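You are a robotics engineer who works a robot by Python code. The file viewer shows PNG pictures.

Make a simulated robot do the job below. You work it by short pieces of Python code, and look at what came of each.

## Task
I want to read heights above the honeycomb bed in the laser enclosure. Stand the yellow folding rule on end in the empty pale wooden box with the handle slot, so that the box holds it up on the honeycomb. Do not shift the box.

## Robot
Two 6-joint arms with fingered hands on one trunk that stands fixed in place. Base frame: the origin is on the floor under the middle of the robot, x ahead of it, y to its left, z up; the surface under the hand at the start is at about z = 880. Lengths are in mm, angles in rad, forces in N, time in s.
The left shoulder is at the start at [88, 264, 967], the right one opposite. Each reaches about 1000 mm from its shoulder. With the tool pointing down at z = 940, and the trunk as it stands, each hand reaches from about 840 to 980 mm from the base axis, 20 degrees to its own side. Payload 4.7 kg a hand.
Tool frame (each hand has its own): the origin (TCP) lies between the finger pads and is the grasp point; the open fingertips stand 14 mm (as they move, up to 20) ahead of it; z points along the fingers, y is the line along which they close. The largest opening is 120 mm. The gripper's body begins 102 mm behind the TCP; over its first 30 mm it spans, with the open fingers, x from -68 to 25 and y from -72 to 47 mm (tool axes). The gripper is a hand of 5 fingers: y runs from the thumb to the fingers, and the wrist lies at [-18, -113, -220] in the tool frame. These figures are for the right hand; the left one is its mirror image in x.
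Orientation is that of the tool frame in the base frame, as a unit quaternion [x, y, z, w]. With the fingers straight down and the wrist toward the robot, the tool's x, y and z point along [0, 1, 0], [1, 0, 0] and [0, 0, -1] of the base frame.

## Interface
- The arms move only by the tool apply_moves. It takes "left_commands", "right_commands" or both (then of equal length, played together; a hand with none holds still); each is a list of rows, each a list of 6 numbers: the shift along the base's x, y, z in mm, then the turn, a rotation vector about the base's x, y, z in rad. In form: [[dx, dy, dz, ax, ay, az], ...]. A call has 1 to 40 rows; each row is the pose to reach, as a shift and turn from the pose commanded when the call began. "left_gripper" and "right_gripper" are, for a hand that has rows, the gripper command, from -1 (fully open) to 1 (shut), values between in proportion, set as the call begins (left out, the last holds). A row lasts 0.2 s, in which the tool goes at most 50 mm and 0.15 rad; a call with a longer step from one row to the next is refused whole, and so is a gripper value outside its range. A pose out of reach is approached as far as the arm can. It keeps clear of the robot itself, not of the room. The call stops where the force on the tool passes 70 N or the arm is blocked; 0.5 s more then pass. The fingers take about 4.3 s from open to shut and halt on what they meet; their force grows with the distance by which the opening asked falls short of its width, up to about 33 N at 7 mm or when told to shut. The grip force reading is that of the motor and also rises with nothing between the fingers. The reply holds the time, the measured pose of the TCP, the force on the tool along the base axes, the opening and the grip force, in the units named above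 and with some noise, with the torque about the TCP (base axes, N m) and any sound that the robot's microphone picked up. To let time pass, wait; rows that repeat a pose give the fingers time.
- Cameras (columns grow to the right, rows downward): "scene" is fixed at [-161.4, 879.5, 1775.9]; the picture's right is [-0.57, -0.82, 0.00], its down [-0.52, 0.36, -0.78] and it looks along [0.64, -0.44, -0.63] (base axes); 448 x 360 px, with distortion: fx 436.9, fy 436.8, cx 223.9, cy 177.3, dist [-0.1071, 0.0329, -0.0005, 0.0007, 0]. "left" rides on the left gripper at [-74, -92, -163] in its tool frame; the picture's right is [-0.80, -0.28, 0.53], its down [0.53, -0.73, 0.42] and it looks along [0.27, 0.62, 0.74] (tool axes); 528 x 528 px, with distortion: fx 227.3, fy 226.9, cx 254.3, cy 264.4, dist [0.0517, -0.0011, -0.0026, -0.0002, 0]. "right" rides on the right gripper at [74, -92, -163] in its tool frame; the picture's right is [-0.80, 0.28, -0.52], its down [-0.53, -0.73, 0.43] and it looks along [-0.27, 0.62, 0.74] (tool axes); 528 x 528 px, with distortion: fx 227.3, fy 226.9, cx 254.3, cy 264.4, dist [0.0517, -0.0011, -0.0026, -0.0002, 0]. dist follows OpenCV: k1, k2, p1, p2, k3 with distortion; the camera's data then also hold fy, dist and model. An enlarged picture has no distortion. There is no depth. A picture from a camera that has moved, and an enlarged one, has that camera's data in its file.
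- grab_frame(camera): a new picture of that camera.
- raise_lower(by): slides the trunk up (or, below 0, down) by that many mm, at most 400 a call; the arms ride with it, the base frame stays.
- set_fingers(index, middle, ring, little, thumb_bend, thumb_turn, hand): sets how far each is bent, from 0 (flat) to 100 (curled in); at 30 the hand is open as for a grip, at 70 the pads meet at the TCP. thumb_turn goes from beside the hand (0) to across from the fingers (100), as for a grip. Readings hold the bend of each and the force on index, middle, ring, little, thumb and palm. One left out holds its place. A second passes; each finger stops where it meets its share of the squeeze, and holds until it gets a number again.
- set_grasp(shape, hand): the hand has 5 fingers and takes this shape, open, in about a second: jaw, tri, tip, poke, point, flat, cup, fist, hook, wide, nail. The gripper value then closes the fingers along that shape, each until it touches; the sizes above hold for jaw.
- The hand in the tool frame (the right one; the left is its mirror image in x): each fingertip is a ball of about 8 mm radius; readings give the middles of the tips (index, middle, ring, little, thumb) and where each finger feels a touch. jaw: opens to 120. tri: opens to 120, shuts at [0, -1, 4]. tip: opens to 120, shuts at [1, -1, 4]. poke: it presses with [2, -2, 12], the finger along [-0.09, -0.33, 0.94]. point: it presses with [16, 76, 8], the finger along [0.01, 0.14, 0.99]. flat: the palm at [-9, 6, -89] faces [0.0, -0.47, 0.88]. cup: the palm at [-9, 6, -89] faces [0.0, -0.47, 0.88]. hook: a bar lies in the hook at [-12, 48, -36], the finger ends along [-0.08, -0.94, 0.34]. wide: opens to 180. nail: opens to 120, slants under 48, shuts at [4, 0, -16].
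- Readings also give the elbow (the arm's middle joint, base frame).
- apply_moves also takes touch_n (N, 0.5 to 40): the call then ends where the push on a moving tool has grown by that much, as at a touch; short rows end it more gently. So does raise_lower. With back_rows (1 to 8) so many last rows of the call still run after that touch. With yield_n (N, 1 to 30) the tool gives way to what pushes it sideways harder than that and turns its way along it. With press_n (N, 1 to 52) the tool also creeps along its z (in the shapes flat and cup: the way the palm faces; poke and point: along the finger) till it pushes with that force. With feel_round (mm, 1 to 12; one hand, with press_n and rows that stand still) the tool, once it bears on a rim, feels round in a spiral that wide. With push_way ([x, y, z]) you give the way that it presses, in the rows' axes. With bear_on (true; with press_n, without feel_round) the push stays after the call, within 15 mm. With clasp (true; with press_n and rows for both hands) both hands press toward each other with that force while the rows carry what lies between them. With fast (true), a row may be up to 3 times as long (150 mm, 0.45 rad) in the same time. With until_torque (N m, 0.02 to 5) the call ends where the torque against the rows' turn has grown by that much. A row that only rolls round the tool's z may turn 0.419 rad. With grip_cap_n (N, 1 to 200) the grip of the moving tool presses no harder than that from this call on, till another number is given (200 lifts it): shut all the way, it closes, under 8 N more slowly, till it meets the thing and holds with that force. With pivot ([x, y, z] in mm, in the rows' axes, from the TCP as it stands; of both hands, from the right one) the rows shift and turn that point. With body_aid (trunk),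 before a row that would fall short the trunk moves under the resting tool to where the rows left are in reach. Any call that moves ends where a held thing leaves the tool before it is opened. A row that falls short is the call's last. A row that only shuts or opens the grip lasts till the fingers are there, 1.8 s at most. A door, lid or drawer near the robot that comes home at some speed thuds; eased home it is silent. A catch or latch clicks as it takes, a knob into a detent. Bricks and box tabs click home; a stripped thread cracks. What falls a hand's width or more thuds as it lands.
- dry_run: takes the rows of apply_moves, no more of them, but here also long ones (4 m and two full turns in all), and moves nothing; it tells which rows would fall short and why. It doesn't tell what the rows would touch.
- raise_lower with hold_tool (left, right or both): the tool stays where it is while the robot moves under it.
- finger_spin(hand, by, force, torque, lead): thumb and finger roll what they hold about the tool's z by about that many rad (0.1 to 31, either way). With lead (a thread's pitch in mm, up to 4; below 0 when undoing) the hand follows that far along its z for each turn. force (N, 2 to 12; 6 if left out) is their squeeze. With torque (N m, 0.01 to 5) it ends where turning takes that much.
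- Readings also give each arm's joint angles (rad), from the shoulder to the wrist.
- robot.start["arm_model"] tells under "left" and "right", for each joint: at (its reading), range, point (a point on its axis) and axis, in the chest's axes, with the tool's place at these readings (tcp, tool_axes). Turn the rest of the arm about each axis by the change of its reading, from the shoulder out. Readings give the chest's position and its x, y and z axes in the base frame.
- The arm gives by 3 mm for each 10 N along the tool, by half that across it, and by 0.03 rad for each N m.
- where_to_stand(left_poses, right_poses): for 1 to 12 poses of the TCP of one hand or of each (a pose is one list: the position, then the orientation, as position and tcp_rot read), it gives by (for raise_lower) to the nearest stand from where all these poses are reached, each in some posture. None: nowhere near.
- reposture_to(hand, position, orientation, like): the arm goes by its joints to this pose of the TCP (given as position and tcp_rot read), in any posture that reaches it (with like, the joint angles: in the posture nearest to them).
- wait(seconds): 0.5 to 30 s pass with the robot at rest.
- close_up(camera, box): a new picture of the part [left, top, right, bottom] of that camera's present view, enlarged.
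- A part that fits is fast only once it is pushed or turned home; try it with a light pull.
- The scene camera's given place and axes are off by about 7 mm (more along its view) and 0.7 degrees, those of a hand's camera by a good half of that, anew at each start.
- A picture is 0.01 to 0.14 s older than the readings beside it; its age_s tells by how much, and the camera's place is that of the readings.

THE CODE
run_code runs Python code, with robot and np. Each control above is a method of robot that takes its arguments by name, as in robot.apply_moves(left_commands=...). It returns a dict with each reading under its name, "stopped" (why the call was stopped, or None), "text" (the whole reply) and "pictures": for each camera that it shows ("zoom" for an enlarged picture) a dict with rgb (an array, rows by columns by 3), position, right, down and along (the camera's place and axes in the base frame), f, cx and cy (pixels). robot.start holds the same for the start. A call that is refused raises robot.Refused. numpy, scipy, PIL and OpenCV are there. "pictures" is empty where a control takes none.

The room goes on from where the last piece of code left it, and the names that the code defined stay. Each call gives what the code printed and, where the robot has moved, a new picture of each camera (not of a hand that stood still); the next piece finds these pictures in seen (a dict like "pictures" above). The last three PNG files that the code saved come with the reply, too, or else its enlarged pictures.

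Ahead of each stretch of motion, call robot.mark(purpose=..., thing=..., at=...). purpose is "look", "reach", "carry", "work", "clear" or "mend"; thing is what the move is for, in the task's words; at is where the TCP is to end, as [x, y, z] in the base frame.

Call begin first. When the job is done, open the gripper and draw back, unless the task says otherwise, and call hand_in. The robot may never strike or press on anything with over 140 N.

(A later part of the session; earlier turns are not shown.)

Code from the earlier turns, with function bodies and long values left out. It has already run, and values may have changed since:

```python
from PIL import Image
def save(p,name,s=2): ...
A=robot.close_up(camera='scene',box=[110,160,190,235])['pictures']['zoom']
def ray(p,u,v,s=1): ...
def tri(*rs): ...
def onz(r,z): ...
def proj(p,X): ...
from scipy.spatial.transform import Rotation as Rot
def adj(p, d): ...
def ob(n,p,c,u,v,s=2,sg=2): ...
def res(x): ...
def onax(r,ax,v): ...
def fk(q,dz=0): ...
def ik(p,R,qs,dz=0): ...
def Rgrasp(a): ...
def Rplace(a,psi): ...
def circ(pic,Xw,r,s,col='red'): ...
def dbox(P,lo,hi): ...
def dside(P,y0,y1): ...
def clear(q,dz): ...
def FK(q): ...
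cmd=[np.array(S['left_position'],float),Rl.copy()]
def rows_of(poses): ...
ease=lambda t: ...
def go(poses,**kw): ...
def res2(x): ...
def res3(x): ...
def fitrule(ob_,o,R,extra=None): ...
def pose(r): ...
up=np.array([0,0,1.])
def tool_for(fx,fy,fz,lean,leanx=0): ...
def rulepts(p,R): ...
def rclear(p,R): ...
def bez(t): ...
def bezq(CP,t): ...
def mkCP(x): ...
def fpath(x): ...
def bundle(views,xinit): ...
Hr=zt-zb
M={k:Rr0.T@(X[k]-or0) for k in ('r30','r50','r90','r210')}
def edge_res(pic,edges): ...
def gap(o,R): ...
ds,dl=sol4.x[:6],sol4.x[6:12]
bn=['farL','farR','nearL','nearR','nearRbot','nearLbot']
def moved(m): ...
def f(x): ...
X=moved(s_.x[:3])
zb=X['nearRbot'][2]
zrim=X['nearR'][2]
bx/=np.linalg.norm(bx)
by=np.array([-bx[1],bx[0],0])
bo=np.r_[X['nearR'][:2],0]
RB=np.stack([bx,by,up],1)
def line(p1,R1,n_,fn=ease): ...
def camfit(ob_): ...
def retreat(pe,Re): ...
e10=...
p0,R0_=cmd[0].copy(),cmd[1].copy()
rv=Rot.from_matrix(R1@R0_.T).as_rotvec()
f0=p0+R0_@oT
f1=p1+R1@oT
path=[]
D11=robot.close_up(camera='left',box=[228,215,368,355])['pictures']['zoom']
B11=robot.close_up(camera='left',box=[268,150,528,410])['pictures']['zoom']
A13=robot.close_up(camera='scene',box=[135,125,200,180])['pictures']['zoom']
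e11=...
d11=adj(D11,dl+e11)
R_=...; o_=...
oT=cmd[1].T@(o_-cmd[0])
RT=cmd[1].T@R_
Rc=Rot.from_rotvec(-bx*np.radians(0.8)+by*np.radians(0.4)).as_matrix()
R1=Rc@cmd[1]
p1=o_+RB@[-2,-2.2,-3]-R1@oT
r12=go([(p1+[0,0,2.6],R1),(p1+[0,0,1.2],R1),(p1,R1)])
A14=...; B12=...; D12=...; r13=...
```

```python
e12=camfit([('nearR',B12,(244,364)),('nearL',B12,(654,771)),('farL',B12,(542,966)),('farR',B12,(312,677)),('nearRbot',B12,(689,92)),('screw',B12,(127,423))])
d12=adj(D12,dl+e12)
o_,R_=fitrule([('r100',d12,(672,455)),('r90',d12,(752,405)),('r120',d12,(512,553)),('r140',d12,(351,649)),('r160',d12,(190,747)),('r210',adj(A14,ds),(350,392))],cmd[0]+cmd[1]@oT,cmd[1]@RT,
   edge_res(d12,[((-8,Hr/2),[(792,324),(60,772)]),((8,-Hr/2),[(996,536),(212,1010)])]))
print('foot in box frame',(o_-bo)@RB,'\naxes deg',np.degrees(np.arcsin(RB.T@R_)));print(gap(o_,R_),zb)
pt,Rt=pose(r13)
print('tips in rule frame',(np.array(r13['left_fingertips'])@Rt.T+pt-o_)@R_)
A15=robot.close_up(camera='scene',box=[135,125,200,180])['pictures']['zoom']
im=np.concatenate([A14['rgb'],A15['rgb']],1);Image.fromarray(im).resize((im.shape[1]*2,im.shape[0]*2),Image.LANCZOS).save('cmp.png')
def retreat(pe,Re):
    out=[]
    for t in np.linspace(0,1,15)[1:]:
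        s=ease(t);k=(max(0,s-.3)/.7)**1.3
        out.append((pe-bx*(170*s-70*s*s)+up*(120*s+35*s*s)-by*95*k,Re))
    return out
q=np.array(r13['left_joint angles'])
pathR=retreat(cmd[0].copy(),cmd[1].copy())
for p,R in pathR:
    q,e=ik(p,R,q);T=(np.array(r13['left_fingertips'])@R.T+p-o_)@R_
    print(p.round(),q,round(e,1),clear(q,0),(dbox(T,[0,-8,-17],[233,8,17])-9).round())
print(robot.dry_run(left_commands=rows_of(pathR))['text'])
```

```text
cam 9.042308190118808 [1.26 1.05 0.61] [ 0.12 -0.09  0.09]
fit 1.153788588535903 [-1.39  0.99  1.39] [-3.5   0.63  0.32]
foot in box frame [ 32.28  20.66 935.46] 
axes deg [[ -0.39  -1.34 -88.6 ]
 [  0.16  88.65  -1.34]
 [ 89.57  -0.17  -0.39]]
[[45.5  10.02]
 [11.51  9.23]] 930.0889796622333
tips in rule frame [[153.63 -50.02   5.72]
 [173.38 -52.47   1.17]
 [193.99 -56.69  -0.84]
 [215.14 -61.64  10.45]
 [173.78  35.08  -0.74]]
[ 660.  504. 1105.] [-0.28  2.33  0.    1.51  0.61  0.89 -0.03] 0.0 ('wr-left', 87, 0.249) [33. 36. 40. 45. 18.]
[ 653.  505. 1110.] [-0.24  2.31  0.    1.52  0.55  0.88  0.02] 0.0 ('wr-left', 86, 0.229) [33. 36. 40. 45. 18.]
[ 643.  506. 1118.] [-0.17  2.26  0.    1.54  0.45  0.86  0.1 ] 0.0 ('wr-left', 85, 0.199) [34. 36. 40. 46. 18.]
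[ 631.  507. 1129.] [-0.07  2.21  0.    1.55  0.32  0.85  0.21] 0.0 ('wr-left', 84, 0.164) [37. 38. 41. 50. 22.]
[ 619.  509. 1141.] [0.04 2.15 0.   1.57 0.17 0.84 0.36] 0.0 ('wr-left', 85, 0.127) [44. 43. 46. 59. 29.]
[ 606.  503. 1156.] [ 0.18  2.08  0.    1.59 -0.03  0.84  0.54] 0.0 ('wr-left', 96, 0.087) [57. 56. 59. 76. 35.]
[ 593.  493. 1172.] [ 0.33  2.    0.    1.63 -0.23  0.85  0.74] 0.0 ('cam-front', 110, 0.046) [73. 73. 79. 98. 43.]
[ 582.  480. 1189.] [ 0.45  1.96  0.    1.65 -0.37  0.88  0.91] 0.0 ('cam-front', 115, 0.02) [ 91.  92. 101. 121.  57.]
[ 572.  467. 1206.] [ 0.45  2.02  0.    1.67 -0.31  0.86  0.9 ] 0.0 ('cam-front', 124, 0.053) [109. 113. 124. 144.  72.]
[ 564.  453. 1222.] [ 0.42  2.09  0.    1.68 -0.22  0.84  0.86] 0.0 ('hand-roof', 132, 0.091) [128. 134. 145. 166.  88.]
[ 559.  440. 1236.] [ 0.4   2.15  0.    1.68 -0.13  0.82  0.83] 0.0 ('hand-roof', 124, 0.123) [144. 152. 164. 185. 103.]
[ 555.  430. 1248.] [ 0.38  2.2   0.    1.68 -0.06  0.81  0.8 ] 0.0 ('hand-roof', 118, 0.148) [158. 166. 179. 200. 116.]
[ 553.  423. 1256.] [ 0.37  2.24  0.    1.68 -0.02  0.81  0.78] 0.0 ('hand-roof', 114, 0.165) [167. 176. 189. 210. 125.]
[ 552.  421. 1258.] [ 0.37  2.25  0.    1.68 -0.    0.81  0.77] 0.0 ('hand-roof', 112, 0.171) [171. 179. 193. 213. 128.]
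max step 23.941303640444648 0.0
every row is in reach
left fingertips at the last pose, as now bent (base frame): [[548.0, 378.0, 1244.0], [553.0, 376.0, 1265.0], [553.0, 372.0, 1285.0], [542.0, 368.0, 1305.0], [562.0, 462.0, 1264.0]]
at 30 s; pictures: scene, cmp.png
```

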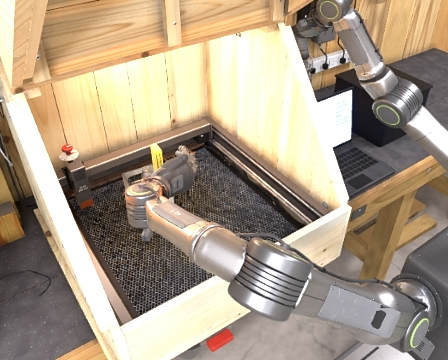

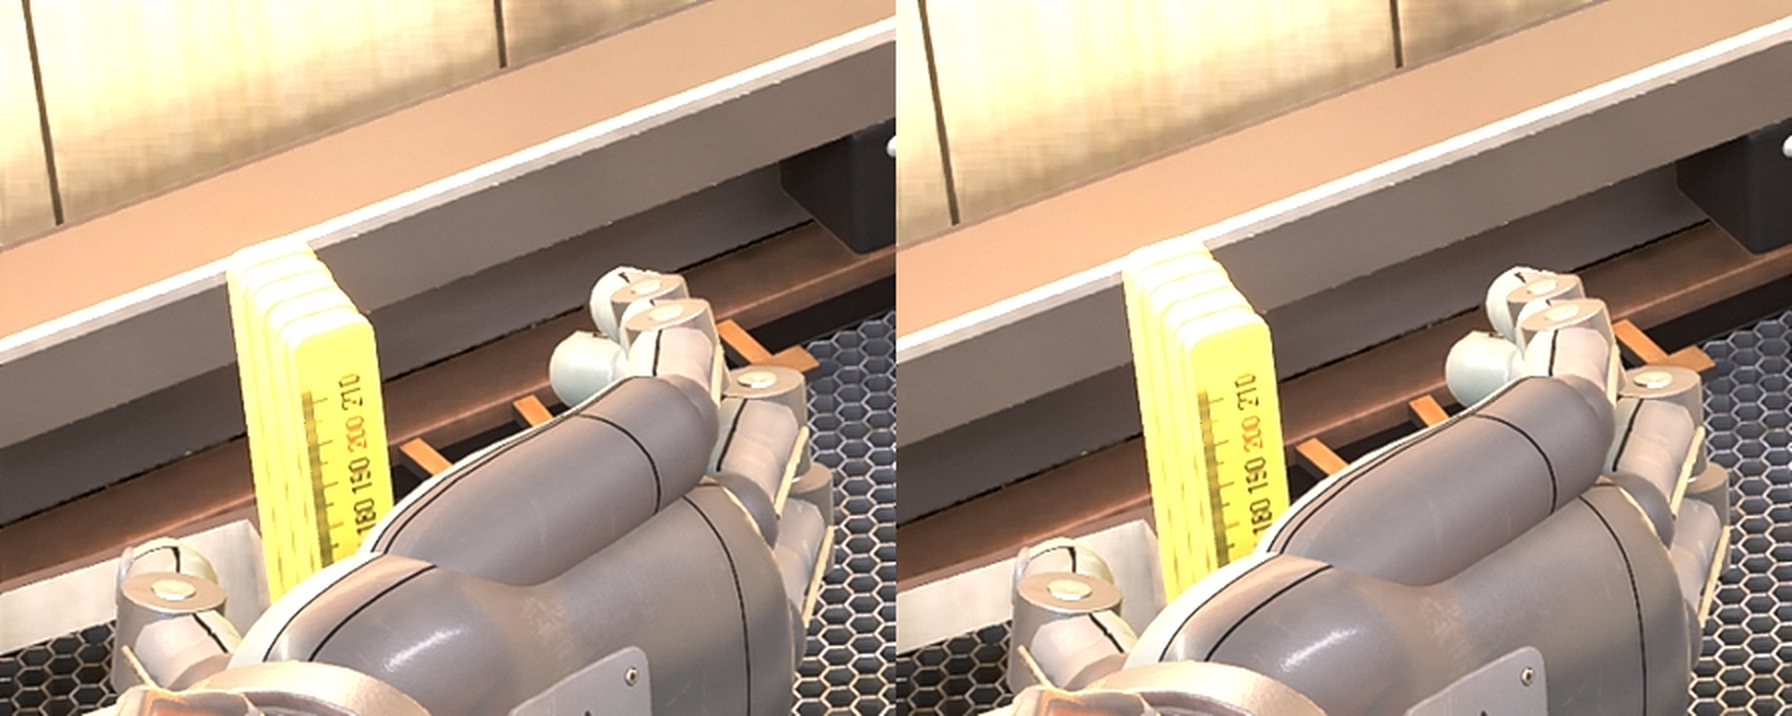

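```python
def retreat(pe,Re):
    out=[]
    for t in np.linspace(0,1,13)[1:]:
        s=ease(t);k=(max(0,s-.33)/.67)**1.25
        out.append((pe-bx*(115*s-15*s*s)+up*(185*s-25*s*s)-by*100*k,Re))
    return out
q=np.array(r13['left_joint angles'])
pathR=retreat(cmd[0].copy(),cmd[1].copy());ok=True
for p,R in pathR:
    q,e=ik(p,R,q);T=(np.array(r13['left_fingertips'])@R.T+p-o_)@R_;d=(dbox(T,[0,-8,-17],[233,8,17])-9)
    print(p.round(),q,round(e,1),clear(q,0),d.round());ok&=(e<.5 and d.min()>14 and q[1]>2.05)
dr_=robot.dry_run(left_commands=rows_of(pathR))['text'];print(dr_,ok)
if ok and 'every row is in reach' in dr_:
    robot.mark(purpose='clear',thing='yellow folding rule',at=pathR[-1][0].round().tolist())
    r14=go(pathR,left_gripper=-1)
    A16=robot.close_up(camera='scene',box=[110,160,190,235])['pictures']['zoom']
    im=np.concatenate([A['rgb'],A16['rgb']],1);Image.fromarray(im).resize((im.shape[1]*2,im.shape[0]*2),Image.LANCZOS).save('cmp.png')
    A17=robot.close_up(camera='scene',box=[100,125,220,240])['pictures']['zoom'];save(A17,'A17.png')
```

```text
[ 660.  504. 1107.] [-0.28  2.33  0.    1.51  0.61  0.9  -0.03] 0.0 ('wr-left', 87, 0.25) [33. 36. 40. 45. 18.]
[ 654.  505. 1117.] [-0.24  2.32  0.    1.51  0.55  0.89  0.03] 0.0 ('wr-left', 86, 0.236) [33. 36. 40. 45. 18.]
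[ 645.  506. 1132.] [-0.17  2.29  0.    1.51  0.47  0.89  0.11] 0.0 ('wr-left', 85, 0.217) [34. 36. 40. 47. 18.]
[ 633.  507. 1150.] [-0.09  2.26  0.    1.51  0.37  0.89  0.21] 0.0 ('wr-left', 86, 0.198) [37. 37. 41. 55. 21.]
[ 621.  505. 1169.] [-0.    2.23  0.    1.51  0.27  0.89  0.32] 0.0 ('wr-left', 93, 0.18) [45. 45. 54. 73. 25.]
[ 607.  492. 1190.] [0.1  2.21 0.   1.54 0.16 0.87 0.45] 0.0 ('wr-left', 114, 0.163) [ 65.  68.  80. 100.  37.]
[ 593.  476. 1209.] [0.19 2.2  0.   1.58 0.08 0.86 0.56] 0.0 ('hand-roof', 130, 0.155) [ 89.  96. 108. 129.  58.]
[ 579.  459. 1227.] [0.26 2.21 0.   1.61 0.04 0.84 0.64] 0.0 ('hand-roof', 120, 0.156) [115. 123. 136. 157.  79.]
[ 568.  442. 1242.] [0.31 2.23 0.   1.64 0.02 0.83 0.7 ] 0.0 ('hand-roof', 114, 0.163) [139. 148. 161. 182. 100.]
[ 559.  429. 1253.] [0.34 2.25 0.   1.66 0.02 0.82 0.73] 0.0 ('hand-roof', 111, 0.173) [159. 168. 181. 202. 117.]
[ 553.  419. 1261.] [0.35 2.27 0.   1.67 0.03 0.81 0.75] 0.0 ('hand-roof', 110, 0.181) [172. 181. 194. 215. 129.]
[ 551.  416. 1263.] [0.36 2.28 0.   1.68 0.03 0.81 0.75] 0.0 ('hand-roof', 109, 0.184) [177. 186. 199. 220. 133.]
max step 28.947597234013948 0.0
every row is in reach
left fingertips at the last pose, as now bent (base frame): [[547.0, 373.0, 1249.0], [552.0, 371.0, 1270.0], [553.0, 367.0, 1290.0], [542.0, 363.0, 1310.0], [561.0, 457.0, 1269.0]] True
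max step 28.947597234013948 0.0
t: 33.1
left_position: [552.7, 414.5, 1262.9]
left_tcp_rot: [0.78, -0.106, 0.617, -0.004]
left_force: [-0.2, -0.7, -0.7]
left_wrist_torque: [-0.02, -0.01, 0.01]
left_finger_gap: 114.7
left_gripper_force: 0.2
left_shape: jaw
left_bend: [30.0, 30.0, 30.0, 30.0, 34.0, 97.0]
left_finger forces: [0.0, 0.1, 0.1, 0.0, 0.1, 0.0]
left_fingertips: [[-6.7, 68.4, 4.1], [12.8, 68.0, 5.5], [33.1, 69.2, 0.1], [50.3, 66.9, -21.6], [0.0, -69.2, 2.2]]
left_joint angles: [0.332, 2.32, 0.0, 1.674, 0.103, 0.801, 0.705]
left_elbow: [48.0, 578.3, 1251.7]
left joints allow a turn about the tool's z of: [0.524, -0.349]
trunk travel left (down, up): [-436.0, 504.0]
chest position: [3.1, 2.4, 959.0]
chest axes: [[1.0, 0.0, -0.0035], [0.0, 1.0, -0.0023], [0.0035, 0.0023, 1.0]]
at 33 s; pictures: scene, left, cmp.png, A17.png
```

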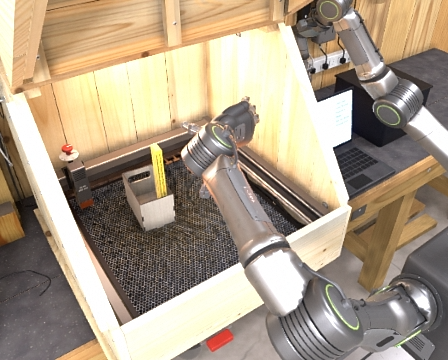

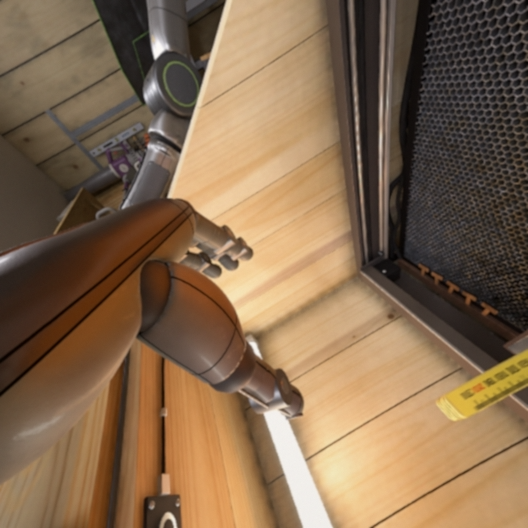

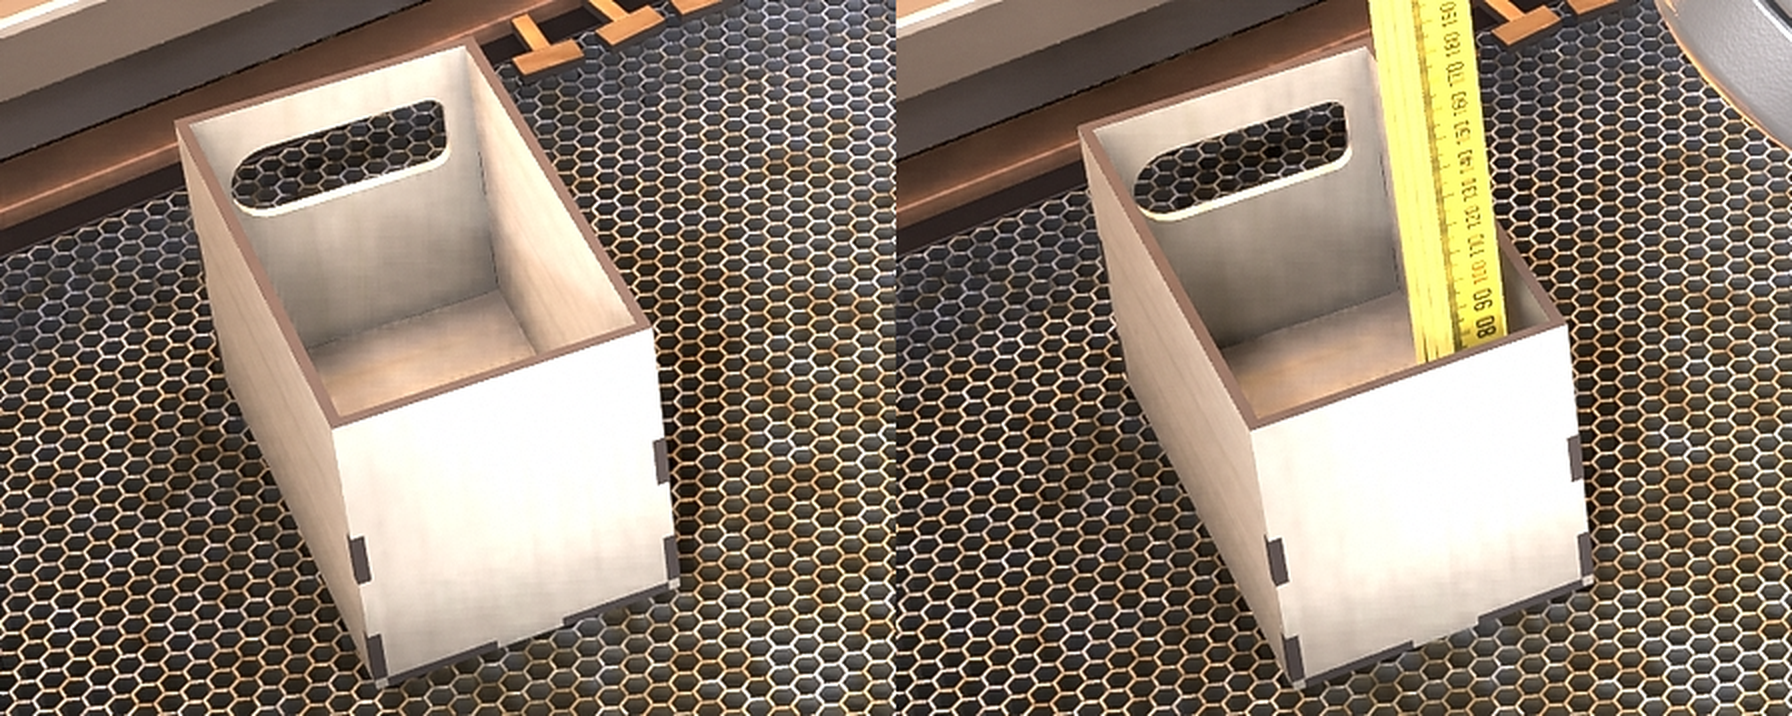

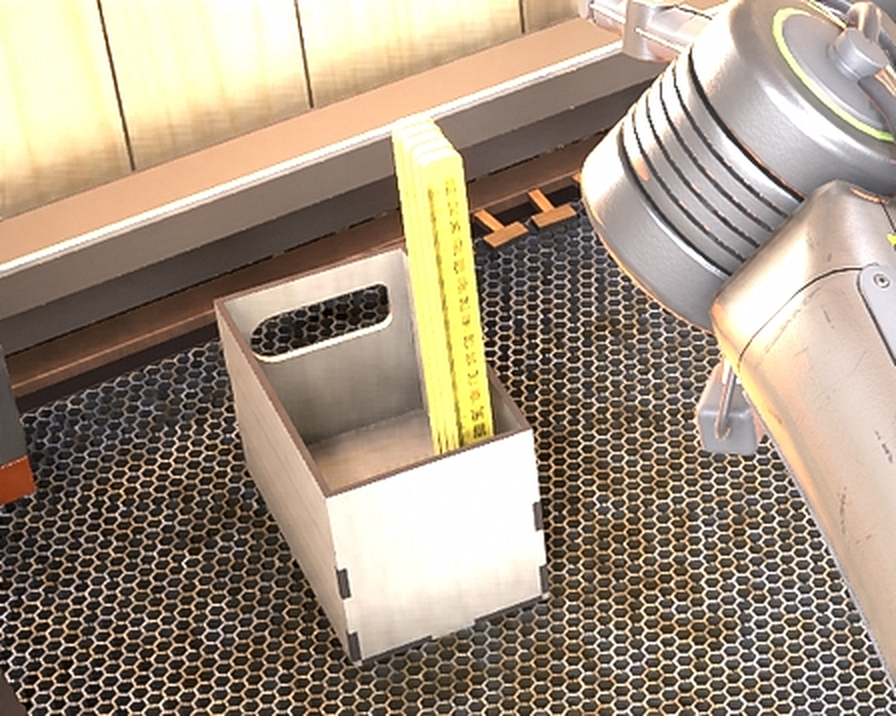

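```python
Aa=adj(A,ds)
for k,(a_,b_) in dict(farL=((175,121),(181,126)),nearL=((332,428),(355,430)),nearR=((652,326),(671,323))).items():
    print(k,onz(ray(Aa,*b_,2),zrim)-onz(ray(Aa,*a_,2),zrim))
for k in ('r100','r210'): print(k,'height over bed',(o_+R_@M[k])[2]-zb)
print((proj(adj(A17,ds),o_+R_@M['r210'])+.5)*2-.5)
```

```text
farL [-3.21 -0.46  0.  ]
nearL [-4.25 -4.74  0.  ]
nearR [-1.89 -4.95  0.  ]
r100 height over bed 115.42436095958135
r210 height over bed 223.76549700663475
[[451.13 187.8 ]]
at 33 s; pictures: none, as the robot has not moved
```

Request:
hand_in()

```text
Handed in.
```

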